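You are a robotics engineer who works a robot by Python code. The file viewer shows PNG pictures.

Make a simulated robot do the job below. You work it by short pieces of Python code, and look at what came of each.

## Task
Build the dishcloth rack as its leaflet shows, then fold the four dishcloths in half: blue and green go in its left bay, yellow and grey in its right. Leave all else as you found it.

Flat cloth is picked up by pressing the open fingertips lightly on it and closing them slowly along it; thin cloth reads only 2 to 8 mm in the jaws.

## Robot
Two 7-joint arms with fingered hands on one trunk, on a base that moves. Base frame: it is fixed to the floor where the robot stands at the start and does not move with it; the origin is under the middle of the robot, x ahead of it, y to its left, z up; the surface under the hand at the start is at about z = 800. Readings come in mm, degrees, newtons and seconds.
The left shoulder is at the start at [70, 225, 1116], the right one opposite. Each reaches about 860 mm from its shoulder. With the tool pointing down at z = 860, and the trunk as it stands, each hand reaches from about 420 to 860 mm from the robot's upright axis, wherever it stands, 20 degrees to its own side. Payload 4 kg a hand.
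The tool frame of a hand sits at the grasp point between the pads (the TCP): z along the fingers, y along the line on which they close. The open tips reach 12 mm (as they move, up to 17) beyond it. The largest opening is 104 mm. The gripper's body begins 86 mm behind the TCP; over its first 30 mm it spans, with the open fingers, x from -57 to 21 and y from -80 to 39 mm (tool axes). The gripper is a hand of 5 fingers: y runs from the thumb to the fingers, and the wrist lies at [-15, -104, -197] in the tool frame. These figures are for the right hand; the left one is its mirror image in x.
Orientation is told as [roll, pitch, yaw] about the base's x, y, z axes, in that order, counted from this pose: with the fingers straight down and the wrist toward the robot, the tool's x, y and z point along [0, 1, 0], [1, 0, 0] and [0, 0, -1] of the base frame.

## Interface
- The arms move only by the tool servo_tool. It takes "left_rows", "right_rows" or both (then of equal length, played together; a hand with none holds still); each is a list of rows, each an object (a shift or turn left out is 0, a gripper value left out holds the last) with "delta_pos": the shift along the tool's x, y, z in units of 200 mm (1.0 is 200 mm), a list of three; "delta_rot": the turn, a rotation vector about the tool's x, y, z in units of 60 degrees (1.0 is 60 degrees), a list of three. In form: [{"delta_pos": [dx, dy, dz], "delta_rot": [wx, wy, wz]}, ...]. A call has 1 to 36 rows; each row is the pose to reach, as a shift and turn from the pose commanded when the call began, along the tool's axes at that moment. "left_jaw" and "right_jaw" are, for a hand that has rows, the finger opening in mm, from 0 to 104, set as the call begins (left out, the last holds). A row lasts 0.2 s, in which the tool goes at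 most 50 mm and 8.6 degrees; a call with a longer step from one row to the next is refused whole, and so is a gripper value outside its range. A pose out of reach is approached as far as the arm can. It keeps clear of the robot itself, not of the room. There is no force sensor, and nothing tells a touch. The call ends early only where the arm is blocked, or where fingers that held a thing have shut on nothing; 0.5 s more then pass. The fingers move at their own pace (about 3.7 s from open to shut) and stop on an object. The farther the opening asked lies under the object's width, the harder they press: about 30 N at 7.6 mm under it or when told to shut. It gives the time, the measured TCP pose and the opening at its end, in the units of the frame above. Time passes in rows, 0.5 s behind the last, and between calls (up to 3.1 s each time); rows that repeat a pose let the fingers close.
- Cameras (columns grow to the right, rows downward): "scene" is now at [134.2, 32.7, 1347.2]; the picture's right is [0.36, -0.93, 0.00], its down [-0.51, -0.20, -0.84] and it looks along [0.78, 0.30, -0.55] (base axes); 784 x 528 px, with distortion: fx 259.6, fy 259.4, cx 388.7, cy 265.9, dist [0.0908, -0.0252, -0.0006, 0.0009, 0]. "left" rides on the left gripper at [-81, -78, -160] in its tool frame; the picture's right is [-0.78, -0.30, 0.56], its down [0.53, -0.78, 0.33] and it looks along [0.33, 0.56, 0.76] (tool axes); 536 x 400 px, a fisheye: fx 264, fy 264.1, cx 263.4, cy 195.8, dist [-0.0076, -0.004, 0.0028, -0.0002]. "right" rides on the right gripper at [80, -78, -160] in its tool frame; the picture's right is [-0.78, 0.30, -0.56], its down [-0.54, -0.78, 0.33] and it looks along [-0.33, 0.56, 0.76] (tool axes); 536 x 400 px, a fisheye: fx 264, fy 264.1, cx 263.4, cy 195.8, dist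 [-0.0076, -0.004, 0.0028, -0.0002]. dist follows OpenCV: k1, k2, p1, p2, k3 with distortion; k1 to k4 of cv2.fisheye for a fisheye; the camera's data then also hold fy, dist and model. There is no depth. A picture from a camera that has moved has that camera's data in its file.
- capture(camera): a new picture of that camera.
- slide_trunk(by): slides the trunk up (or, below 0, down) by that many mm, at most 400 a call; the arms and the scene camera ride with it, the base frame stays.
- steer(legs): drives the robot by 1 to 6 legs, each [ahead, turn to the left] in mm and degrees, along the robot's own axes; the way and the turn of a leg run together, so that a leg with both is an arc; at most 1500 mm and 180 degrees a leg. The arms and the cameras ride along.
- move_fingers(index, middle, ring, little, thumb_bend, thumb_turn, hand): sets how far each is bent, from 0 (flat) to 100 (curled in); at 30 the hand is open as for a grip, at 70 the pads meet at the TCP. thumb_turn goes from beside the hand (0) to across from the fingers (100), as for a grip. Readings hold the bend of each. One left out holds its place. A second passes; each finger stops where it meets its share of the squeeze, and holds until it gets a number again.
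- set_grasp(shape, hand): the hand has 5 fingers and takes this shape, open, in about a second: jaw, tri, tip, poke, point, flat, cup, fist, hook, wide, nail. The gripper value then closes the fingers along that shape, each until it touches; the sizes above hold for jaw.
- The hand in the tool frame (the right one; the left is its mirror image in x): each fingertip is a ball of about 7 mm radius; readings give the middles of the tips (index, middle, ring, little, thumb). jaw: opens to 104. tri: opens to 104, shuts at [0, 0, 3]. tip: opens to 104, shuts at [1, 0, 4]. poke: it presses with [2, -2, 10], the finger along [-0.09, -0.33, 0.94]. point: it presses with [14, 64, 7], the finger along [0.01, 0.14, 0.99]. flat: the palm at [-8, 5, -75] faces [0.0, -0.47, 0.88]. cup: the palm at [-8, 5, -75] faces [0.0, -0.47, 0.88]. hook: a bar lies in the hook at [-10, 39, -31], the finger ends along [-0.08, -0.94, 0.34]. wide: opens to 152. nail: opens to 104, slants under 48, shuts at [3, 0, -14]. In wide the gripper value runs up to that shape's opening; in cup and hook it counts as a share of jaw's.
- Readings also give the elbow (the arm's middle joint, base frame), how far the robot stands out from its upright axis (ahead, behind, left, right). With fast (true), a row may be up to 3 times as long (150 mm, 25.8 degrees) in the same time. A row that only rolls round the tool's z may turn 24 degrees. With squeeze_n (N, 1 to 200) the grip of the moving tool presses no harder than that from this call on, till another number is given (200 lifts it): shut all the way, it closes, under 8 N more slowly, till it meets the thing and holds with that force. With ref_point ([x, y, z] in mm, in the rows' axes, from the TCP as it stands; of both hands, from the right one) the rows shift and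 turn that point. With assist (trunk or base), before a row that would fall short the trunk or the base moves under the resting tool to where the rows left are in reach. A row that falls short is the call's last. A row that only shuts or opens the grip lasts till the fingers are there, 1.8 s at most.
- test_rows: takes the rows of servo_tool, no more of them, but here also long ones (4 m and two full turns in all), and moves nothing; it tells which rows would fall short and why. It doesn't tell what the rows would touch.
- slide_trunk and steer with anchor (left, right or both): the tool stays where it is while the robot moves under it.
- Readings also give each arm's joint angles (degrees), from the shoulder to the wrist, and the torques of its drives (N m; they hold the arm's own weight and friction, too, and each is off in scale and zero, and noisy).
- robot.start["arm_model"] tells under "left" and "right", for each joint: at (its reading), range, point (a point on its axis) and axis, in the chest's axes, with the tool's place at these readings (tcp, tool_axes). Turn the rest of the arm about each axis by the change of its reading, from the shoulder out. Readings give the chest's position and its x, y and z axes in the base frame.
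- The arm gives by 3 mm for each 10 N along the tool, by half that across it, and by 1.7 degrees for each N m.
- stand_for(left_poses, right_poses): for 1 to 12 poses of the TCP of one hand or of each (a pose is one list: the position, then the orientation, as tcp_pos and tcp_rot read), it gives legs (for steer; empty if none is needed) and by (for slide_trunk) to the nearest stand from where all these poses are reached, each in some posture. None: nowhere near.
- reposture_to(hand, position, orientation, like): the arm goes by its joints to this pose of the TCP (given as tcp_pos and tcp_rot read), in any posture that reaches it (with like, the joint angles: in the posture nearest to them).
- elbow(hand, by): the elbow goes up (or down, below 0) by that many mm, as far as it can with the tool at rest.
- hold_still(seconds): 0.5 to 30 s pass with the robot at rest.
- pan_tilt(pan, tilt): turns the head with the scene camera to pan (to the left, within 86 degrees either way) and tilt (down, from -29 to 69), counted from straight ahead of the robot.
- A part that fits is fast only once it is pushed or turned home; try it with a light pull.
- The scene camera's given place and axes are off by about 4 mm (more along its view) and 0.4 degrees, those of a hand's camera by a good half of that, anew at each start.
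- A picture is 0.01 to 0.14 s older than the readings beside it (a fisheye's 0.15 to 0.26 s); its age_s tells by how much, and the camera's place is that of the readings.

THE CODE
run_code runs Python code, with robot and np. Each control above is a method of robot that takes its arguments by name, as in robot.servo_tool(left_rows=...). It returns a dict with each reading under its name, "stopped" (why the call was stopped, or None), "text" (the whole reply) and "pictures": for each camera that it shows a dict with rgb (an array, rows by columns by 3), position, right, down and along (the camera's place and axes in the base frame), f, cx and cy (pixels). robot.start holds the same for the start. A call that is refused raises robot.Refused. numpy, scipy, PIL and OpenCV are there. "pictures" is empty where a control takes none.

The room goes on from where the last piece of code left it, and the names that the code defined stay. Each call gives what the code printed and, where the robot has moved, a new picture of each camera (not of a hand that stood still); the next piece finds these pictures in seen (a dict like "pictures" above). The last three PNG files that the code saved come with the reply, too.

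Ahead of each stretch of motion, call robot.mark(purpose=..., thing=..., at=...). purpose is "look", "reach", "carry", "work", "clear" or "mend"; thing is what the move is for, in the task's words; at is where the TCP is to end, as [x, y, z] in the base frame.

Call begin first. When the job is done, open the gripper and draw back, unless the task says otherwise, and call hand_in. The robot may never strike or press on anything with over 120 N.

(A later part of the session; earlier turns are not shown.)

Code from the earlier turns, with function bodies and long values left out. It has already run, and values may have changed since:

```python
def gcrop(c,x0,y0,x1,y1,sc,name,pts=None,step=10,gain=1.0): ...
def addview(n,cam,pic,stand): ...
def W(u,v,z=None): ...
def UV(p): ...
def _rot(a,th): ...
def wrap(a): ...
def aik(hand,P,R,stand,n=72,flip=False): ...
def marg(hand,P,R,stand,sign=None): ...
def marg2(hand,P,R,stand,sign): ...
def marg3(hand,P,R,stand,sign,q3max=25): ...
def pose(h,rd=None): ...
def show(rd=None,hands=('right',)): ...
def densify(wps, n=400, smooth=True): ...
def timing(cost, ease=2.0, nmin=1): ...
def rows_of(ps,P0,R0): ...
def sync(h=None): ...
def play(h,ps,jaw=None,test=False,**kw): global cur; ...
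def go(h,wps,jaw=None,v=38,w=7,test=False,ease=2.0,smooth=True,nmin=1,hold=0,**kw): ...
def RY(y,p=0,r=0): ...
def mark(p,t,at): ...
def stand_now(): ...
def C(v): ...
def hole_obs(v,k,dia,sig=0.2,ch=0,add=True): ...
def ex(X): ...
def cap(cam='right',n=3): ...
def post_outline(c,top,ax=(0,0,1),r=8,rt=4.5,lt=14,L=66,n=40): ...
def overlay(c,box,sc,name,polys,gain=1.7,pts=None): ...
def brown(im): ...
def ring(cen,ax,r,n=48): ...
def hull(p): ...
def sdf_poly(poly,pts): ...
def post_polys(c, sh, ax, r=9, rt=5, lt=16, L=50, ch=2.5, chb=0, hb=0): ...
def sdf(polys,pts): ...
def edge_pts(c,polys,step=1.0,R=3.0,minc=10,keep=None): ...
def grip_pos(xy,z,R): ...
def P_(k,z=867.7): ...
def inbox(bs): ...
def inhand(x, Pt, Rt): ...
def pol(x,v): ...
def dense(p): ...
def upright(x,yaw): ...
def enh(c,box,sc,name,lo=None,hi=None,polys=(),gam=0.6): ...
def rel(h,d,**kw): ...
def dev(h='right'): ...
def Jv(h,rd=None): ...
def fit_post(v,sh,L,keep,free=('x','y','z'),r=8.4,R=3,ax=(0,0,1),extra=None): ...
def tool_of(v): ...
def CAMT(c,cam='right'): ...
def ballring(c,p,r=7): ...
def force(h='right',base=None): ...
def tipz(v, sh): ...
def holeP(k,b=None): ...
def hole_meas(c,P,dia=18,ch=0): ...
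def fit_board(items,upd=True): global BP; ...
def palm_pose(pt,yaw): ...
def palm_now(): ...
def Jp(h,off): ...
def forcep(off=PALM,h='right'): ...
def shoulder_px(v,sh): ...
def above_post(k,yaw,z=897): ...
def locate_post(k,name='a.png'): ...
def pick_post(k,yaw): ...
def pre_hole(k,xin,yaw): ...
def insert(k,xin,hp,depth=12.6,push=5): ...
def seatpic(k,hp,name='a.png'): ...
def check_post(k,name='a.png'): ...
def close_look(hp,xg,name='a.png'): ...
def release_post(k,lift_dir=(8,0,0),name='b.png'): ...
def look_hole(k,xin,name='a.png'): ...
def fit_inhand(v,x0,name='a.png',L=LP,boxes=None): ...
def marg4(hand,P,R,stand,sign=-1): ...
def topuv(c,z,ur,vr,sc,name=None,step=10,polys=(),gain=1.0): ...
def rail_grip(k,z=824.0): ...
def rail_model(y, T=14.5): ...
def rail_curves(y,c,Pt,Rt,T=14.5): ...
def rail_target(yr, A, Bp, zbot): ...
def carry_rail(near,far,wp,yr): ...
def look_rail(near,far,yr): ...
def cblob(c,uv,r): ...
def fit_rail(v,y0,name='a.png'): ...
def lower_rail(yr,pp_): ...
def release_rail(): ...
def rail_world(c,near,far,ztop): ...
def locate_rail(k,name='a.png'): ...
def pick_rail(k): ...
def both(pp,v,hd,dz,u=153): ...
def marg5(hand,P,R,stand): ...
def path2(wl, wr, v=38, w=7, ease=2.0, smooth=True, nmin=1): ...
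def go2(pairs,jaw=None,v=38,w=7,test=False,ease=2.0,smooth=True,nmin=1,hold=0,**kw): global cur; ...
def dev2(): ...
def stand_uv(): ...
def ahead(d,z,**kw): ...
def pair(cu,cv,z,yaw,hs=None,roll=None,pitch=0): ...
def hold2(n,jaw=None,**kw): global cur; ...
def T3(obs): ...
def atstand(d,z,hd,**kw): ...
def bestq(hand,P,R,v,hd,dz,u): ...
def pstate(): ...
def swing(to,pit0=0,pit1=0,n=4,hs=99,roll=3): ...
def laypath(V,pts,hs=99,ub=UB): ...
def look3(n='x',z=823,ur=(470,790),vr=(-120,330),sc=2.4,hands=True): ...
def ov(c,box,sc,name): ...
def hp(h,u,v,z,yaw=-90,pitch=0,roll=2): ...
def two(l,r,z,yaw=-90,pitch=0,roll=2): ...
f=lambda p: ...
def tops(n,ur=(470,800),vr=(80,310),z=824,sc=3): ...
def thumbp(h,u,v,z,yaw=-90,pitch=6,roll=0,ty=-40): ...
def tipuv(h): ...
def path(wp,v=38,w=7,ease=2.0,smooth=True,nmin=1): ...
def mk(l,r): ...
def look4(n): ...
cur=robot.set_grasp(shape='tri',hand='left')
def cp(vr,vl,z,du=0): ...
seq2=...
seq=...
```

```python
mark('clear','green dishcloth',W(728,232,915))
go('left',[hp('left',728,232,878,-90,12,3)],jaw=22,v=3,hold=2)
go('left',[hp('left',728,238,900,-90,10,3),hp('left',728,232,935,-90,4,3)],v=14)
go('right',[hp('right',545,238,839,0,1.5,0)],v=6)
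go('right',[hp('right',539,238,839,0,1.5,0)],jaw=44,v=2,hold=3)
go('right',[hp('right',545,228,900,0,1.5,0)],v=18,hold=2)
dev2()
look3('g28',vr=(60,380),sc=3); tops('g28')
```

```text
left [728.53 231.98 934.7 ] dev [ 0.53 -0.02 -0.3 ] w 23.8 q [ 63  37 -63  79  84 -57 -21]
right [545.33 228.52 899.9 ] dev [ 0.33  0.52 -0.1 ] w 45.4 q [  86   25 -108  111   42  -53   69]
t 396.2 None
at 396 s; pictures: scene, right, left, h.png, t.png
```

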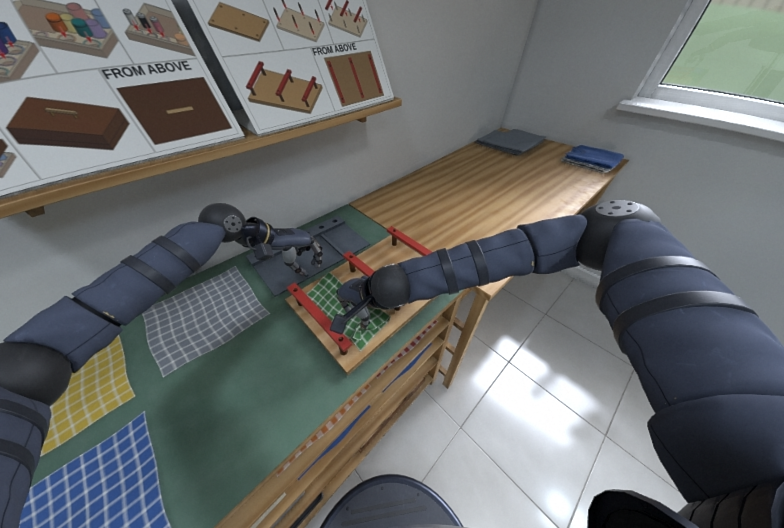

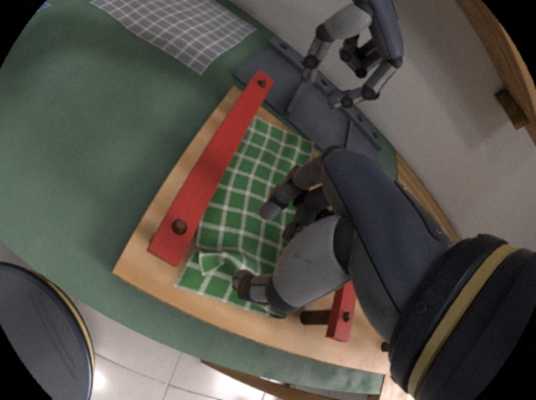

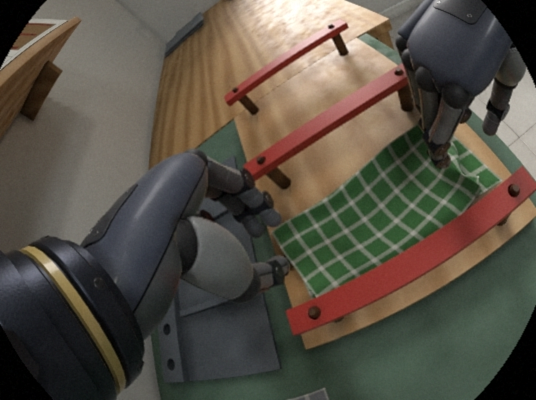

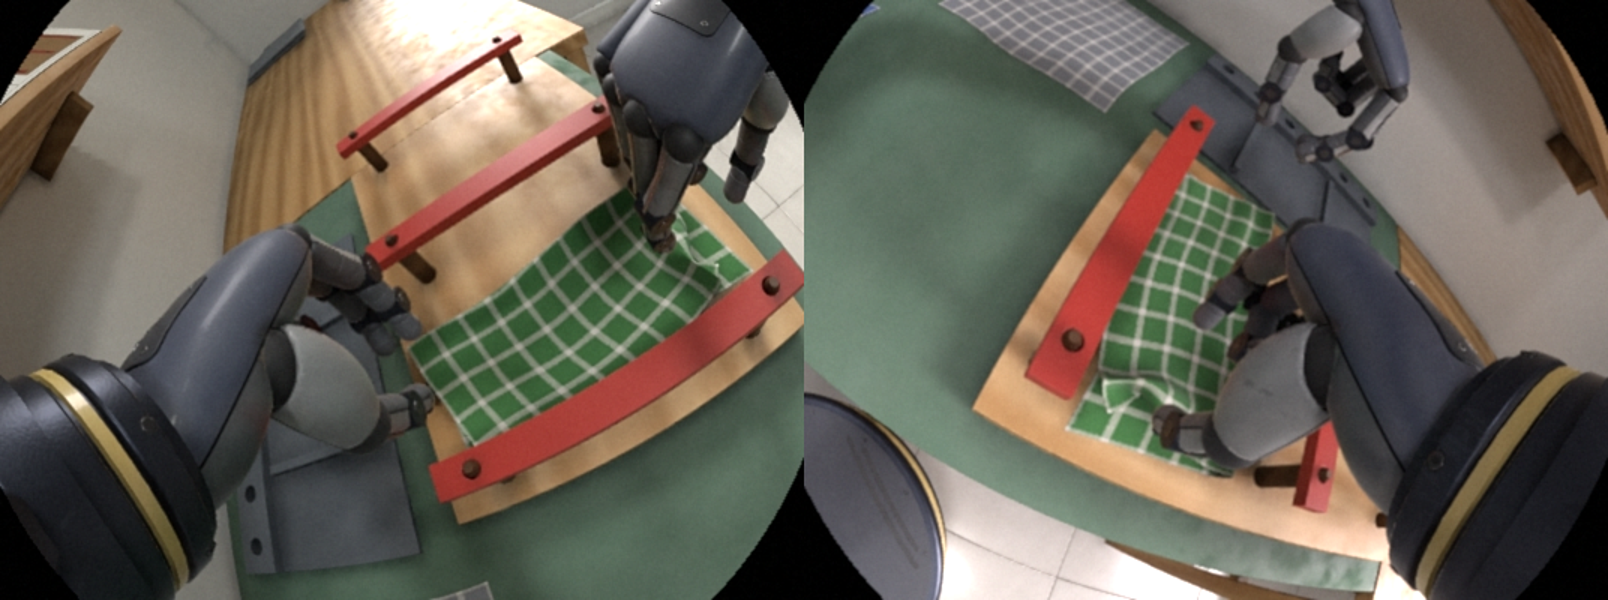

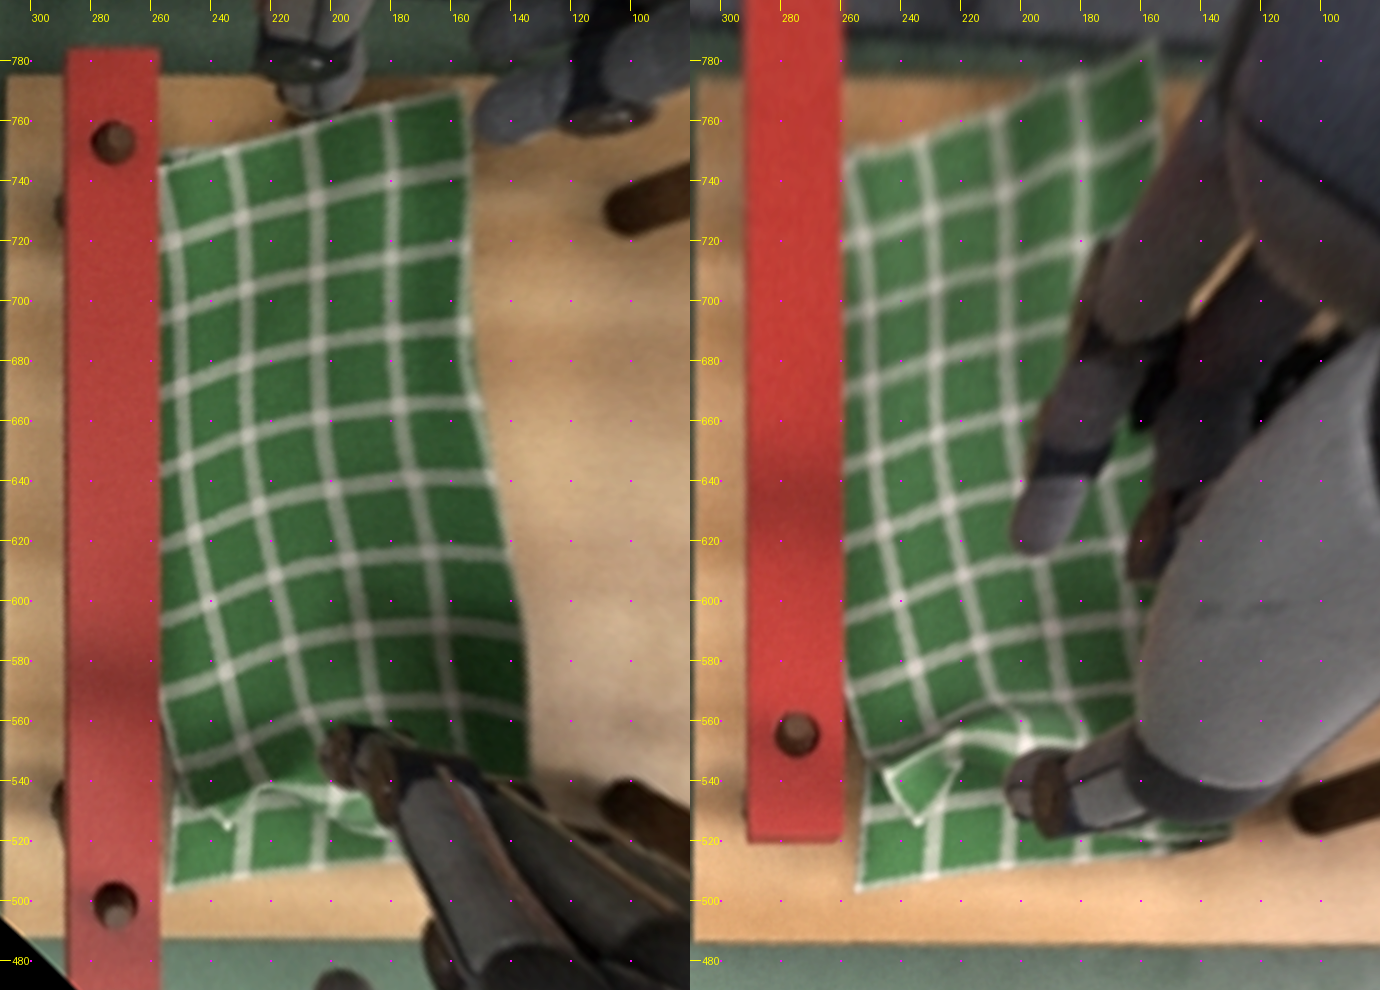

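```python
print(cur['right_fingertips'])
ty=cur['right_fingertips'][4][1]
T=lambda u,v,z: thumbp('right',u,v,z,yaw=0,pitch=8,roll=0,ty=ty)
mark('mend','green dishcloth',T(508,249,833)[0])
go('right',[T(541,236,862),T(539,237,843)],v=14)
go('right',[T(532,240,834),T(520,245,832.8),T(506,249,833)],v=5)
dev2()
go('right',[T(505,240,870),T(520,225,905)],v=20,hold=2)
look3('g29',vr=(60,380),sc=3); tops('g29')
```

```text
[[0.3, 29.1, 3.9], [-8.7, -4.2, -47.2], [-24.9, -6.2, -56.6], [-36.8, -8.3, -61.3], [0.6, -29.4, 2.7]]
left [728.51 231.88 934.8 ] dev [ 0.51 -0.12 -0.2 ] w 23.8 q [ 63  37 -63  79  84 -57 -21]
right [534.91 249.19 839.7 ] dev [ 0.21  0.19 -0.36] w 44.3 q [  74   25 -110  111   19  -54   79]
t 400.2 None
at 402 s; pictures: scene, right, h.png, t.png
```

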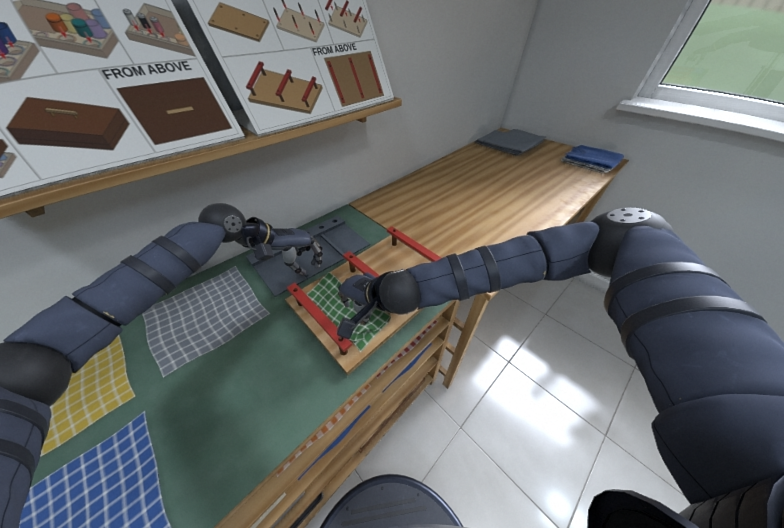

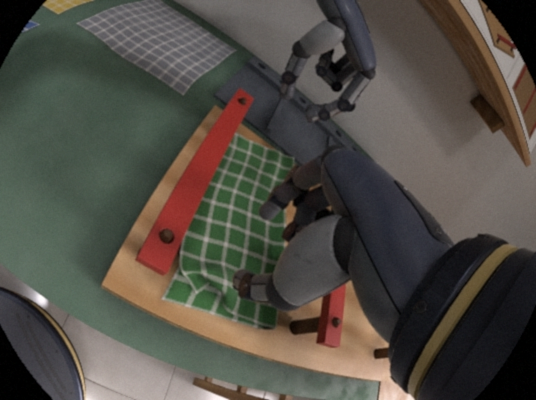

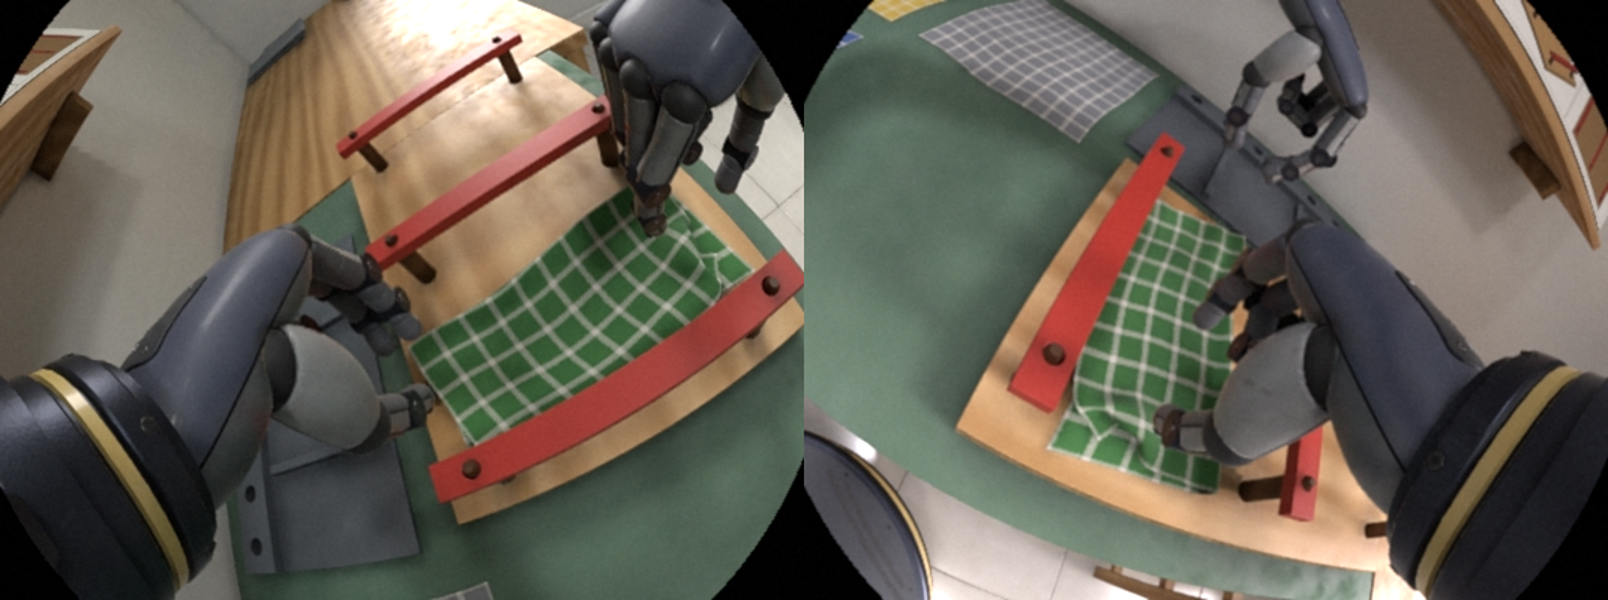

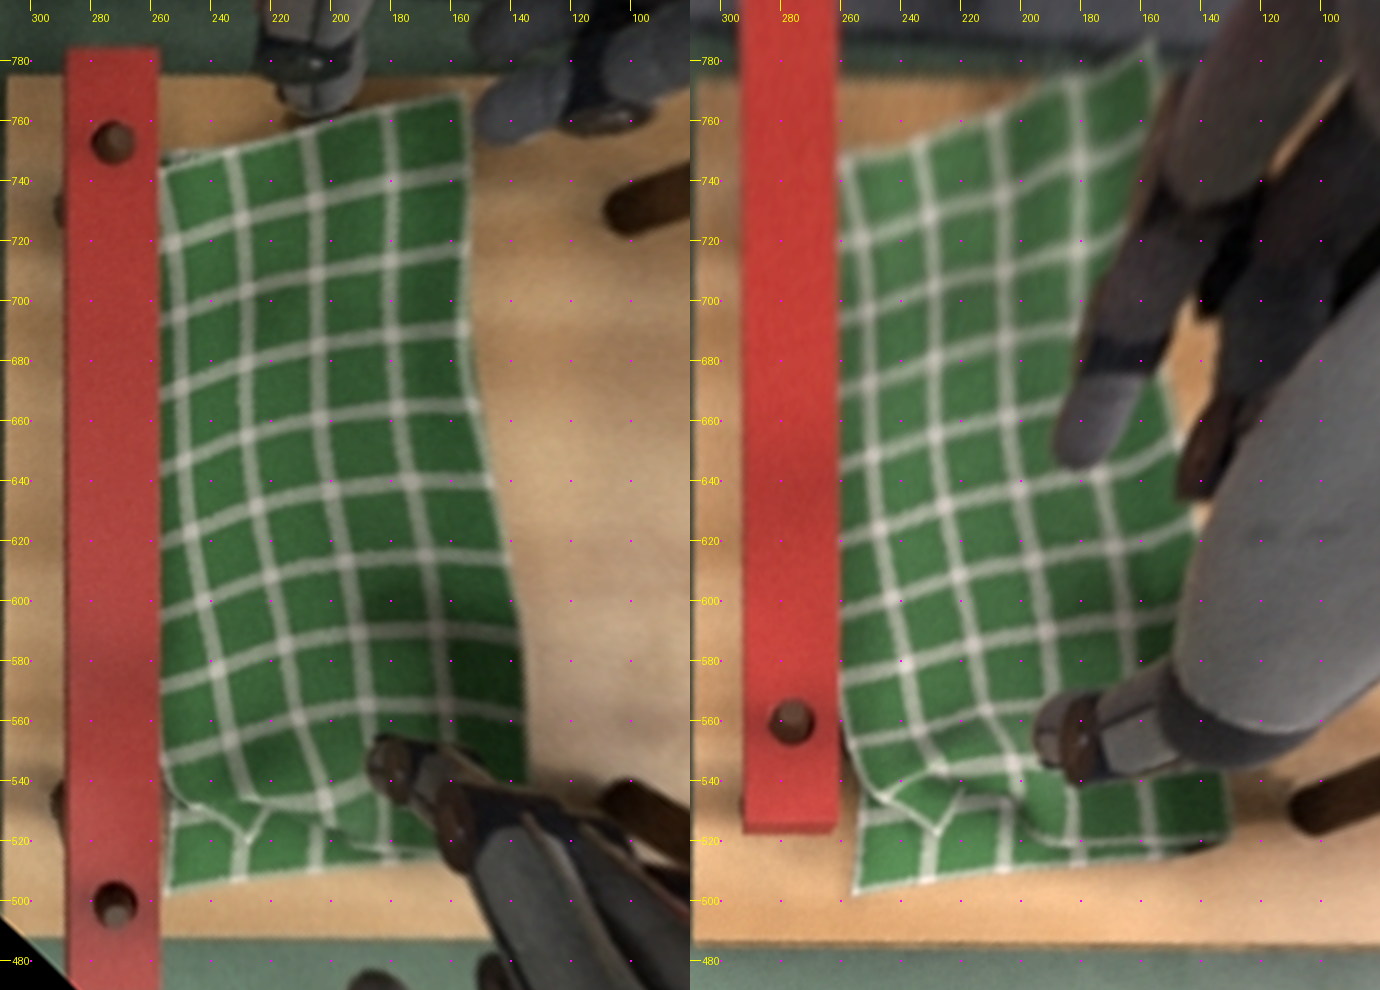

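```python
st=stand_now()
for cam in('scene','left','right'): addview('g30'+cam[0],cam,cap(cam,8),st)
gcrop(C('g30r'),155,245,245,325,11,'b.png',gain=1.4)
gcrop(C('g30l'),435,130,515,210,12,'c.png',gain=1.4)
```

```text
at 402 s; pictures: b.png, c.png
```

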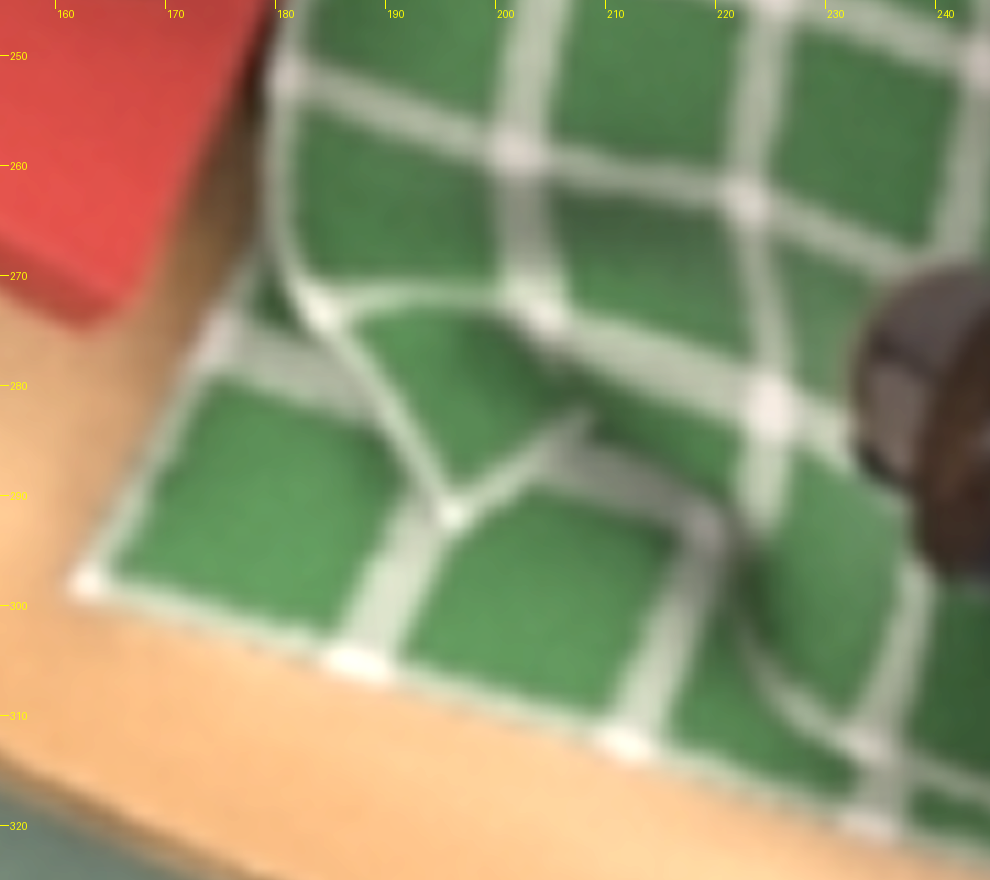

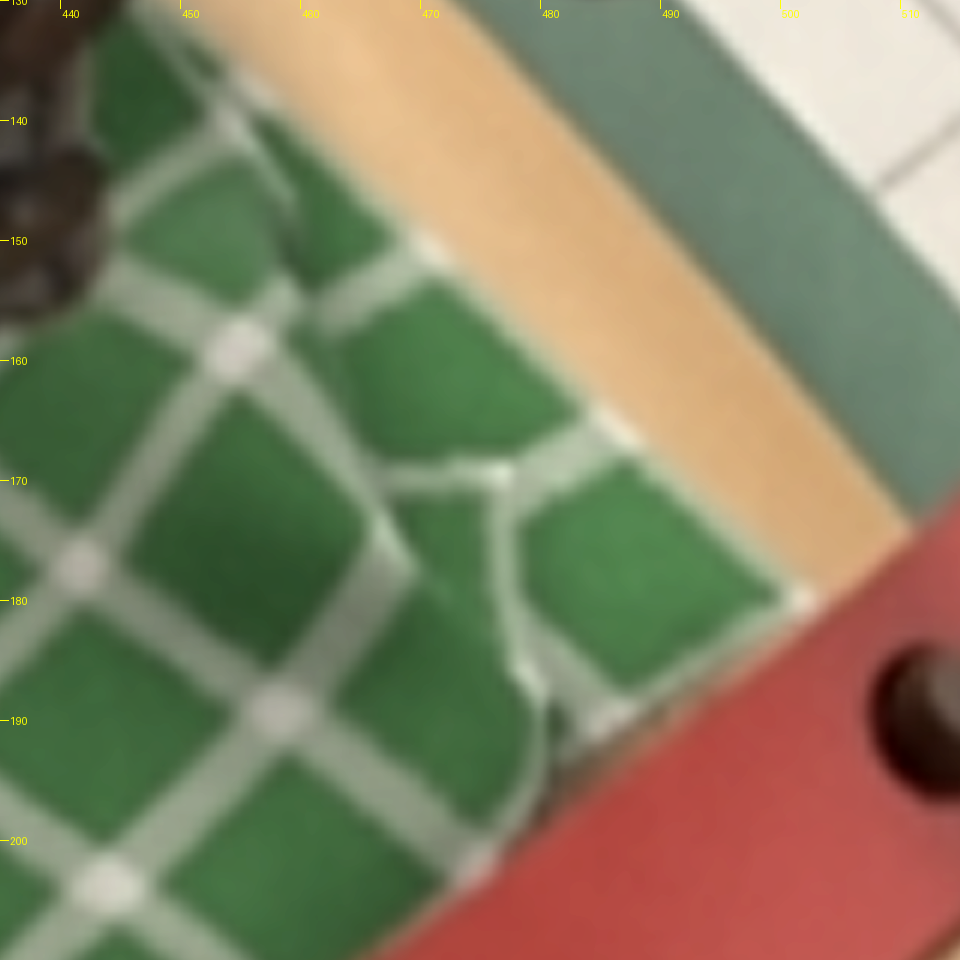

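```python
mark('mend','green dishcloth',W(534,231,834))
go('right',[hp('right',545,224,875,-28,2,0),hp('right',545,225,848,-30,2,0)],jaw=20,v=12,hold=1)
go('right',[hp('right',545,225,834.3,-30,2,0)],v=6)
dev2()
go('right',[hp('right',533,232,834.3,-30,2,0)],jaw=48,v=3,ease=0.5,hold=2)
dev2(); print(tipuv('right')[[0,4]])
go('right',[hp('right',533,230,860,-28,2,0),hp('right',540,215,905,-25,2,0)],v=20,hold=2)
look3('g31',vr=(60,380),sc=3); tops('g31')
```

```text
left [727.96 232.19 935.4 ] dev [-0.04  0.19  0.4 ] w 23.8 q [ 64  37 -63  79  84 -57 -21]
right [545.62 225.91 836.1 ] dev [0.62 0.91 1.8 ] w 20.2 q [  74   17 -106  105   29  -76   98]
t 405.1 None
left [728.17 232.25 935.  ] dev [ 0.17  0.25 -0.  ] w 23.8 q [ 63  37 -63  79  84 -57 -21]
right [532.74 233.4  836.4 ] dev [-0.26  1.4   2.1 ] w 50.0 q [  73   18 -106  108   28  -78   99]
t 406.9 None
[[559.4  217.   833.1 ]
 [504.03 249.54 833.25]]
at 409 s; pictures: scene, right, h.png, t.png
```

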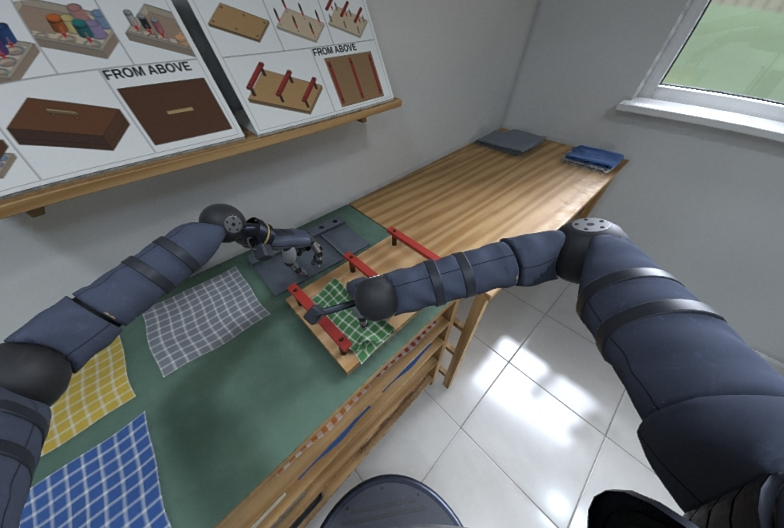

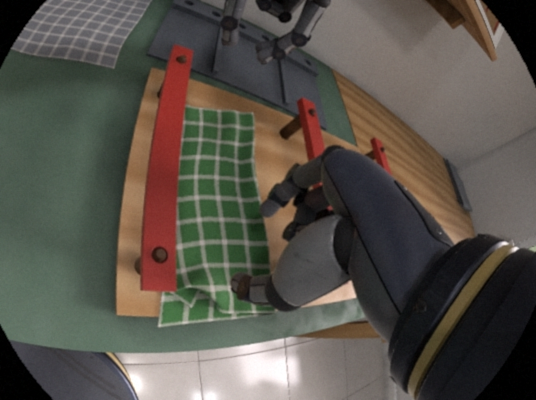

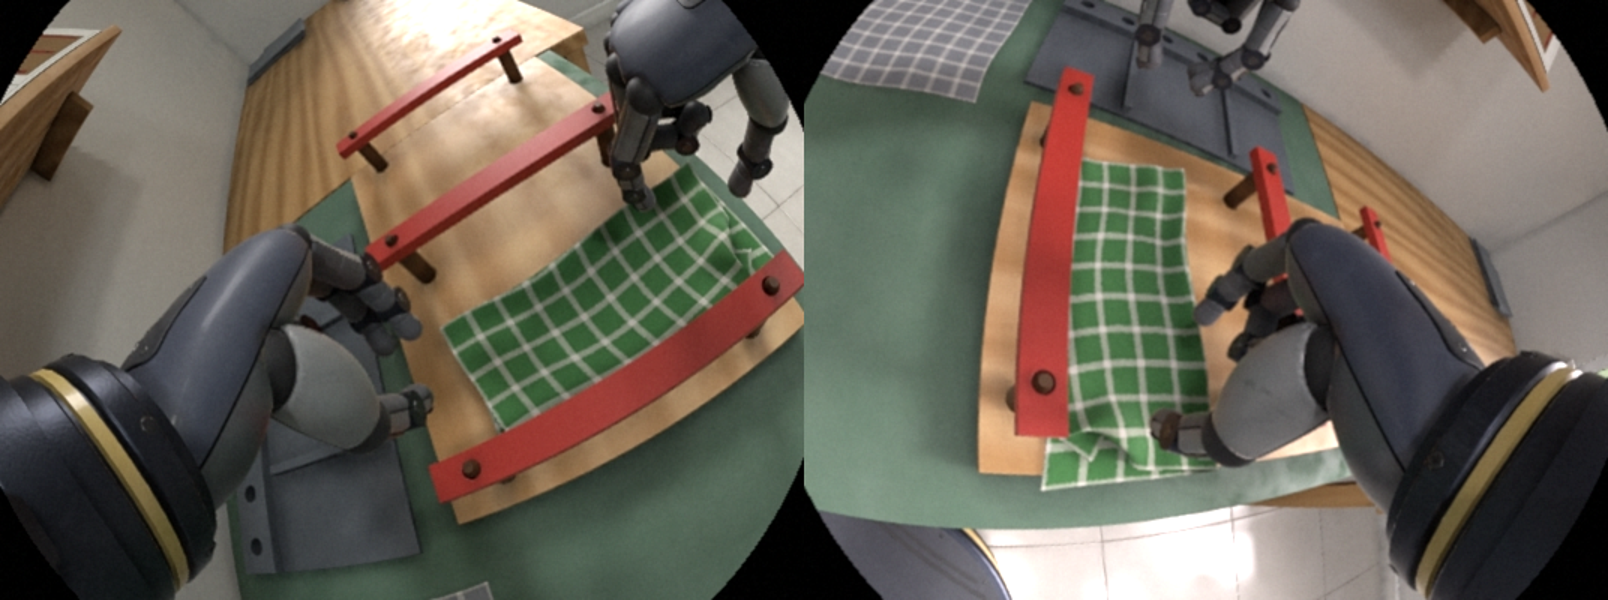

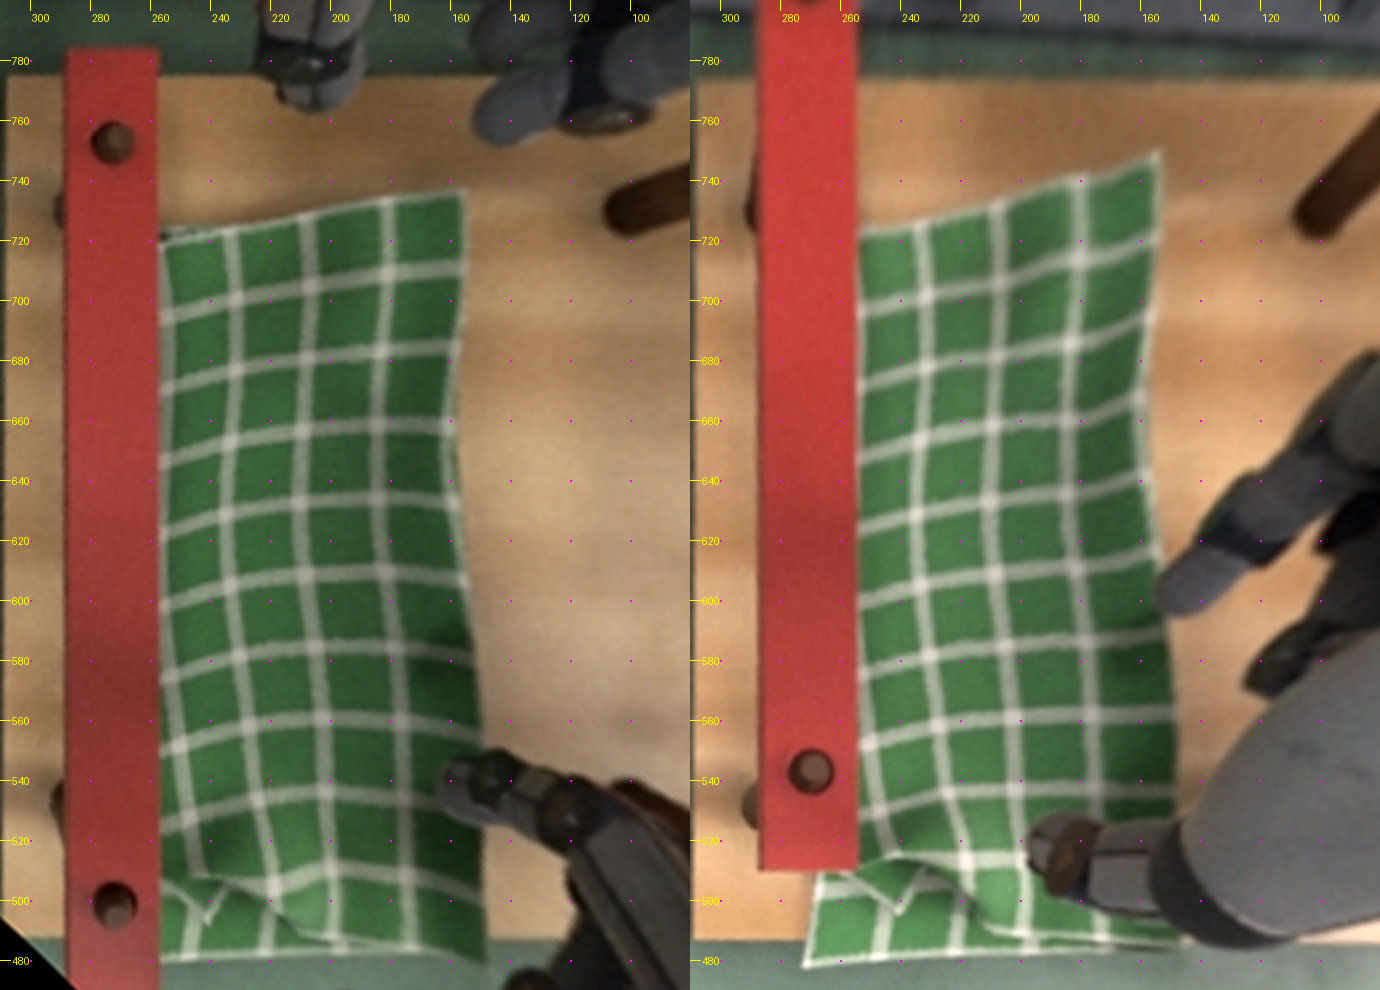

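```python
ty=cur['right_fingertips'][4][1]; print(ty)
T=lambda u,v,z: thumbp('right',u,v,z,yaw=-25,pitch=7,roll=0,ty=ty)
mark('mend','green dishcloth',W(724,187,833))
go2([mk(hp('left',702,207,885,-90,2,1),T(502,243,868)),mk(hp('left',700,205,846,-90,2,1),T(501,246,846))],v=20)
go2([mk(hp('left',700,205,832,-90,2,1),T(501,246,832.0))],v=6)
dev2()
go('left',[hp('left',725,186,832,-90,2,1)],v=6,hold=1)
dev2()
look3('g32',vr=(60,380),sc=3); tops('g32')
```

```text
-32.9
left [699.91 204.39 835.6 ] dev [-0.09 -0.61  3.6 ] w 22.0 q [ 56  30 -67  73  76 -49 -21]
right [529.76 233.29 839.9 ] dev [-0.5   0.94  0.91] w 49.0 q [  73   19 -109  111   20  -76   99]
t 411.9 None
left [724.67 185.01 833.9 ] dev [-0.33 -0.99  1.9 ] w 16.6 q [ 58  25 -66  62  79 -50 -29]
right [530.19 232.9  839.2 ] dev [-0.07  0.54  0.21] w 49.0 q [  73   19 -109  111   20  -76   99]
t 414.2 None
at 414 s; pictures: scene, right, left, h.png, t.png
```

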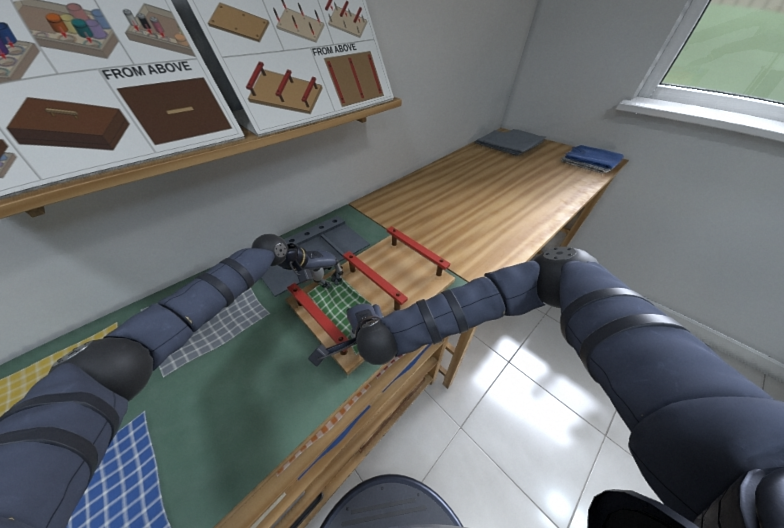

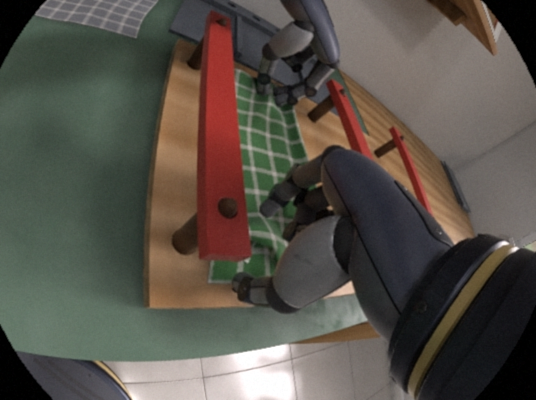

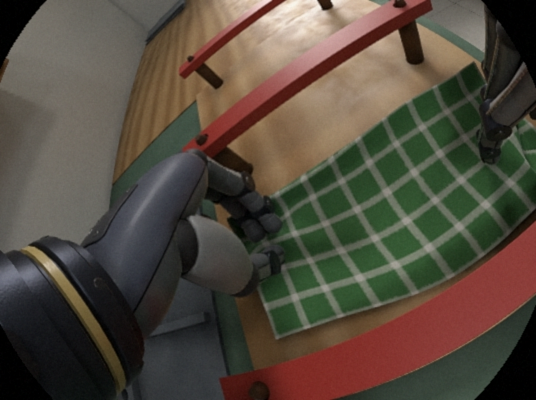

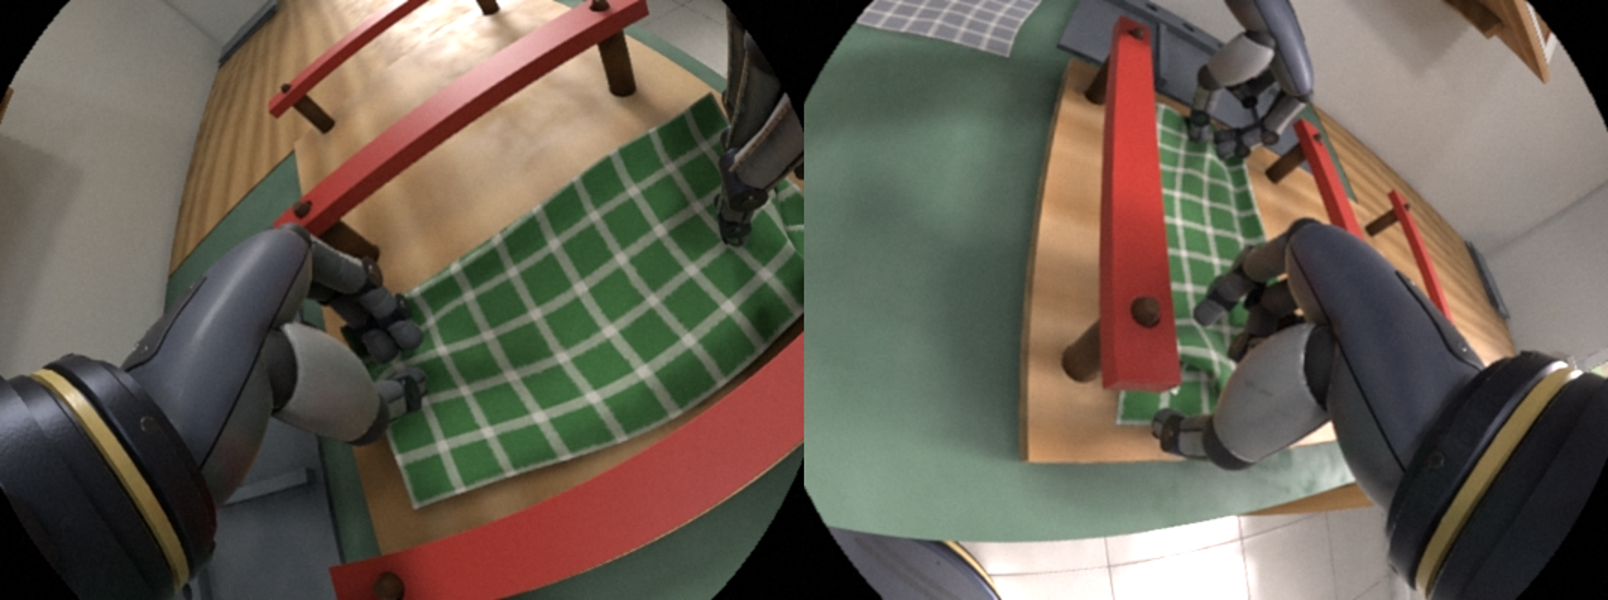

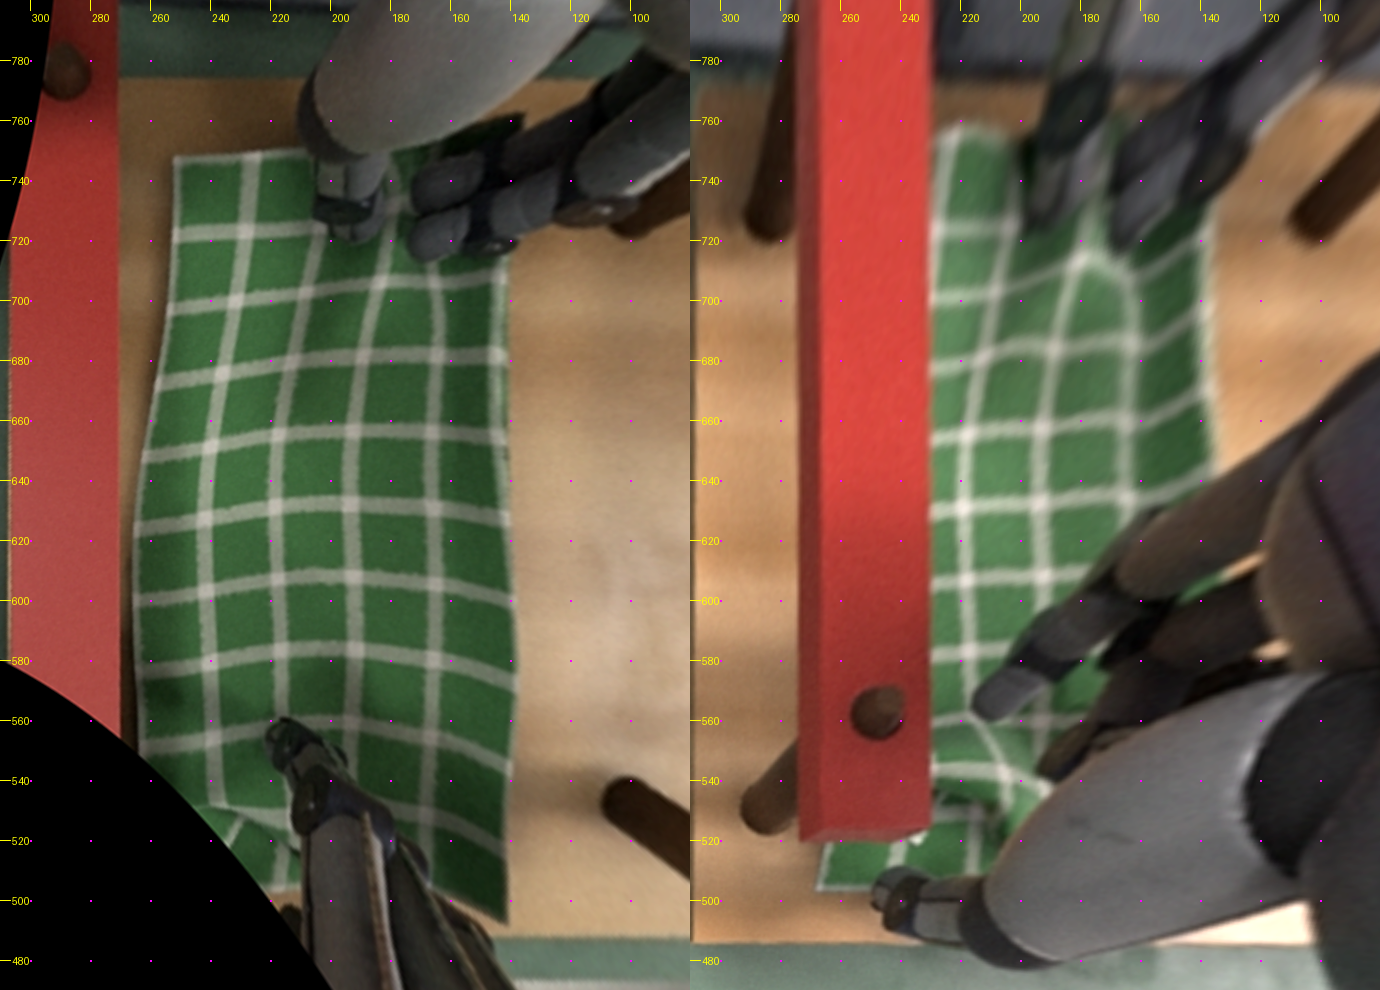

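```python
mark('mend','green dishcloth',W(540,234,872))
go('right',[hp('right',532,229,852,-12,4,0),hp('right',536,226,850,-5,2,0)],jaw=28,v=8,hold=2)
go('right',[hp('right',536,226,836.5,-5,2,0)],v=6)
go('right',[hp('right',537,226,836.5,-5,2,0)],jaw=0,hold=5,squeeze_n=10)
print(cur['right_grip_width'],tipuv('right')[[0,4]],cur['stopped'])
go('right',[hp('right',538,232,872,-5,2,0)],v=10,hold=2)
dev2()
look3('g33',vr=(60,380),sc=3); tops('g33')
```

```text
0.0 [[542.15 227.62 833.47]
 [528.32 226.72 833.12]] None
left [724.53 184.84 834.3 ] dev [-0.47 -1.16  2.3 ] w 16.9 q [ 58  25 -66  62  79 -50 -29]
right [538.16 232.41 872.5 ] dev [0.16 0.41 0.5 ] w 0.0 q [  83   24 -111  111   35  -56   79]
t 420.9 None
at 421 s; pictures: scene, right, h.png, t.png
```

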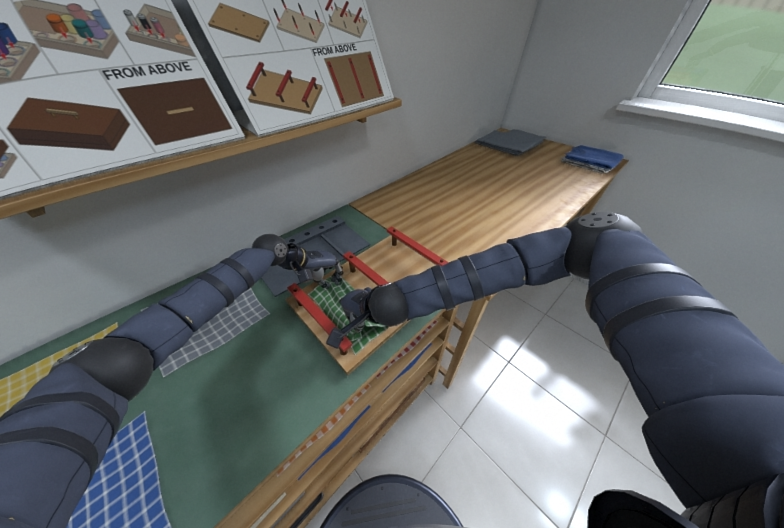

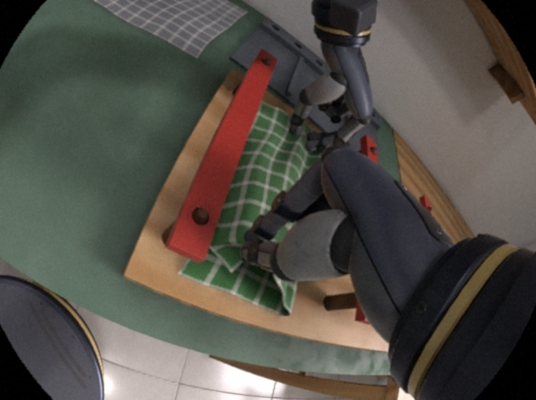

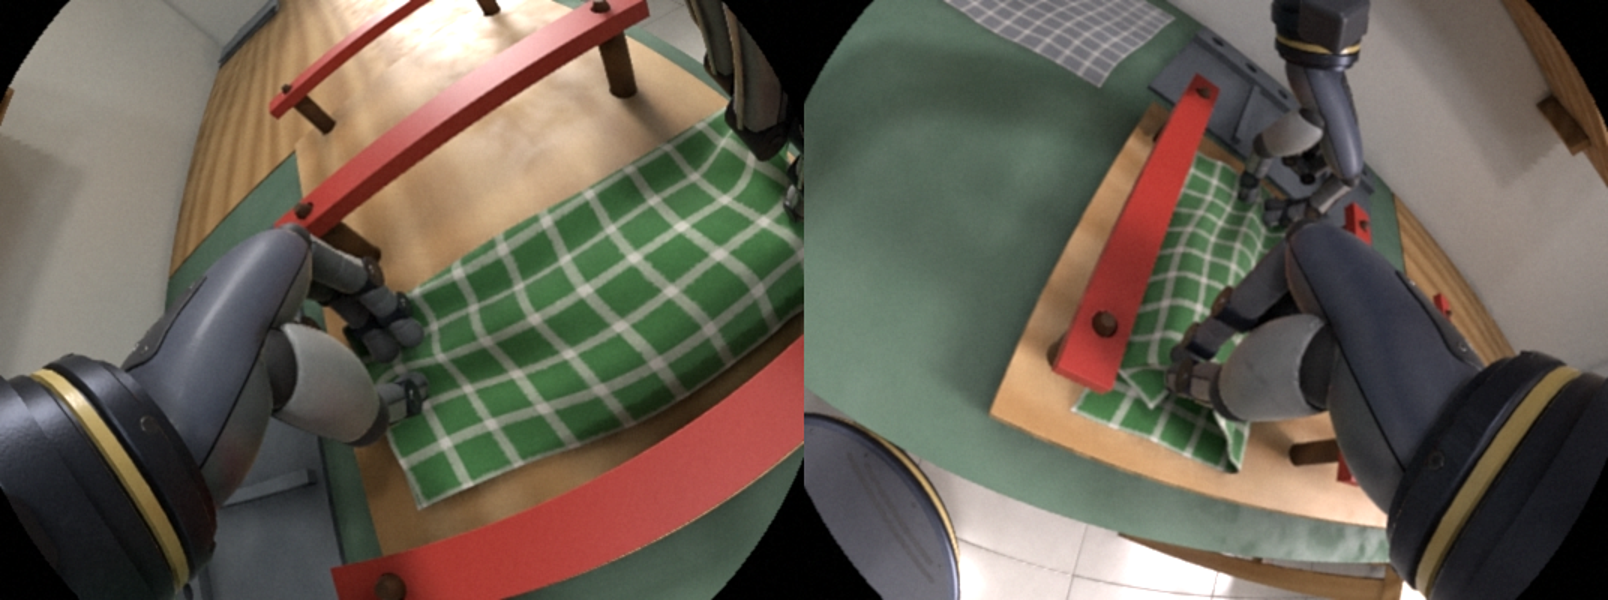

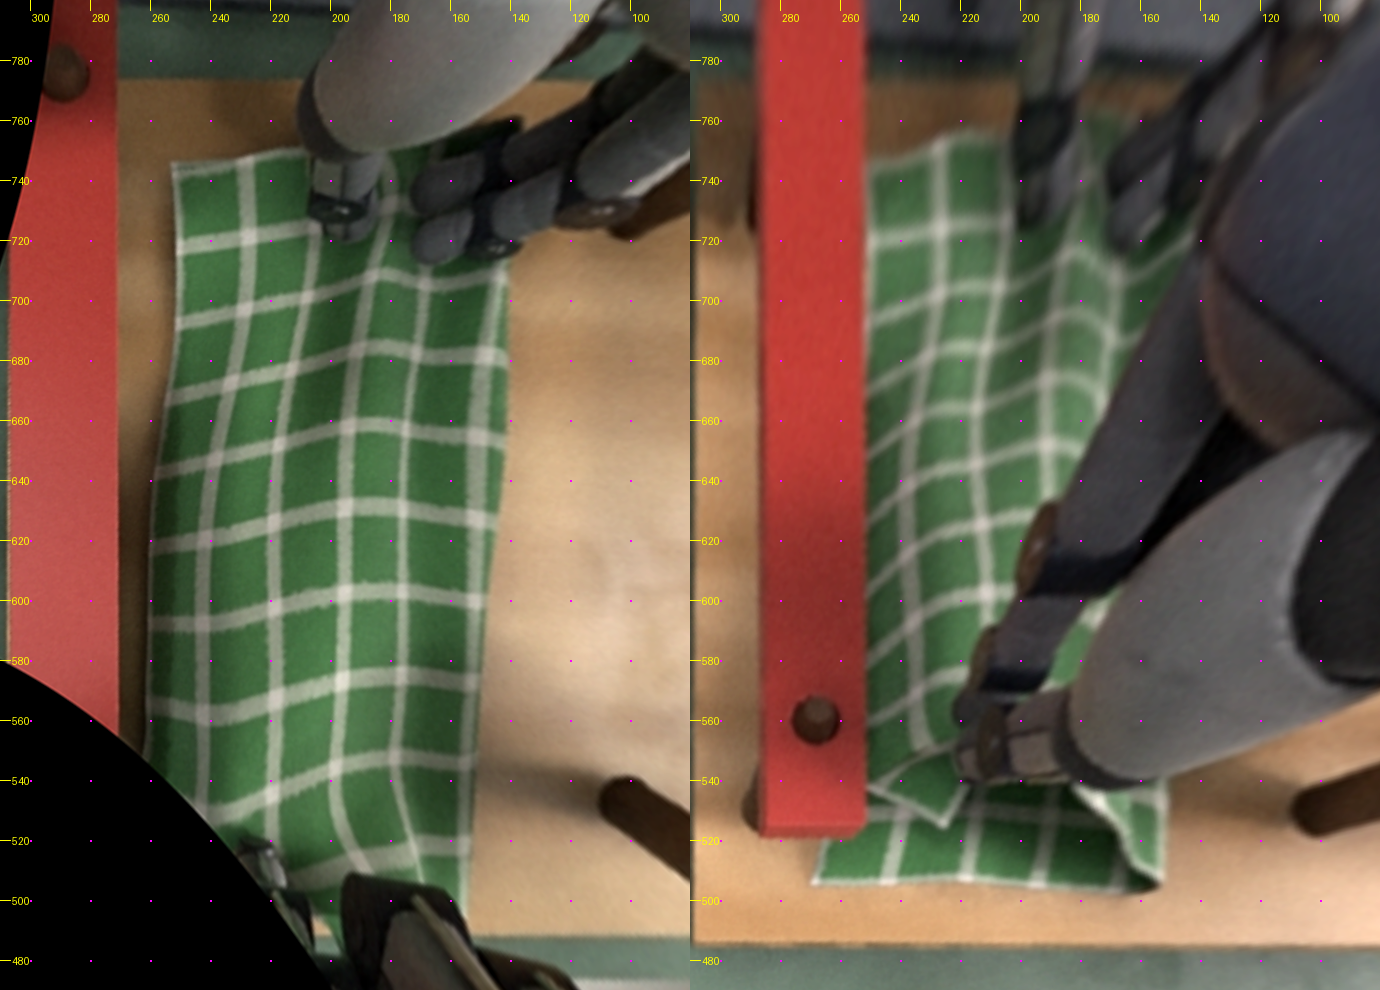

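```python
mark('clear','green dishcloth',W(540,215,925))
go('right',[hp('right',535,234,876,-5,2,0)],jaw=44,v=2,hold=3)
go2([mk(hp('left',725,186,880,-90,2,1),hp('right',537,228,900,-8,2,0)),mk(hp('left',725,200,935,-85,2,1),hp('right',535,205,935,-20,2,0))],v=22,hold=2)
dev2()
look3('g34',vr=(60,380),sc=3); tops('g34')
```

```text
left [725.42 200.37 935.  ] dev [ 0.42  0.37 -0.  ] w 24.5 q [ 66  32 -66  77  76 -57 -11]
right [535.88 205.43 935.2 ] dev [0.88 0.43 0.2 ] w 42.5 q [  89   25 -105  116   42  -70   87]
t 425.4 None
at 425 s; pictures: scene, right, left, h.png, t.png
```

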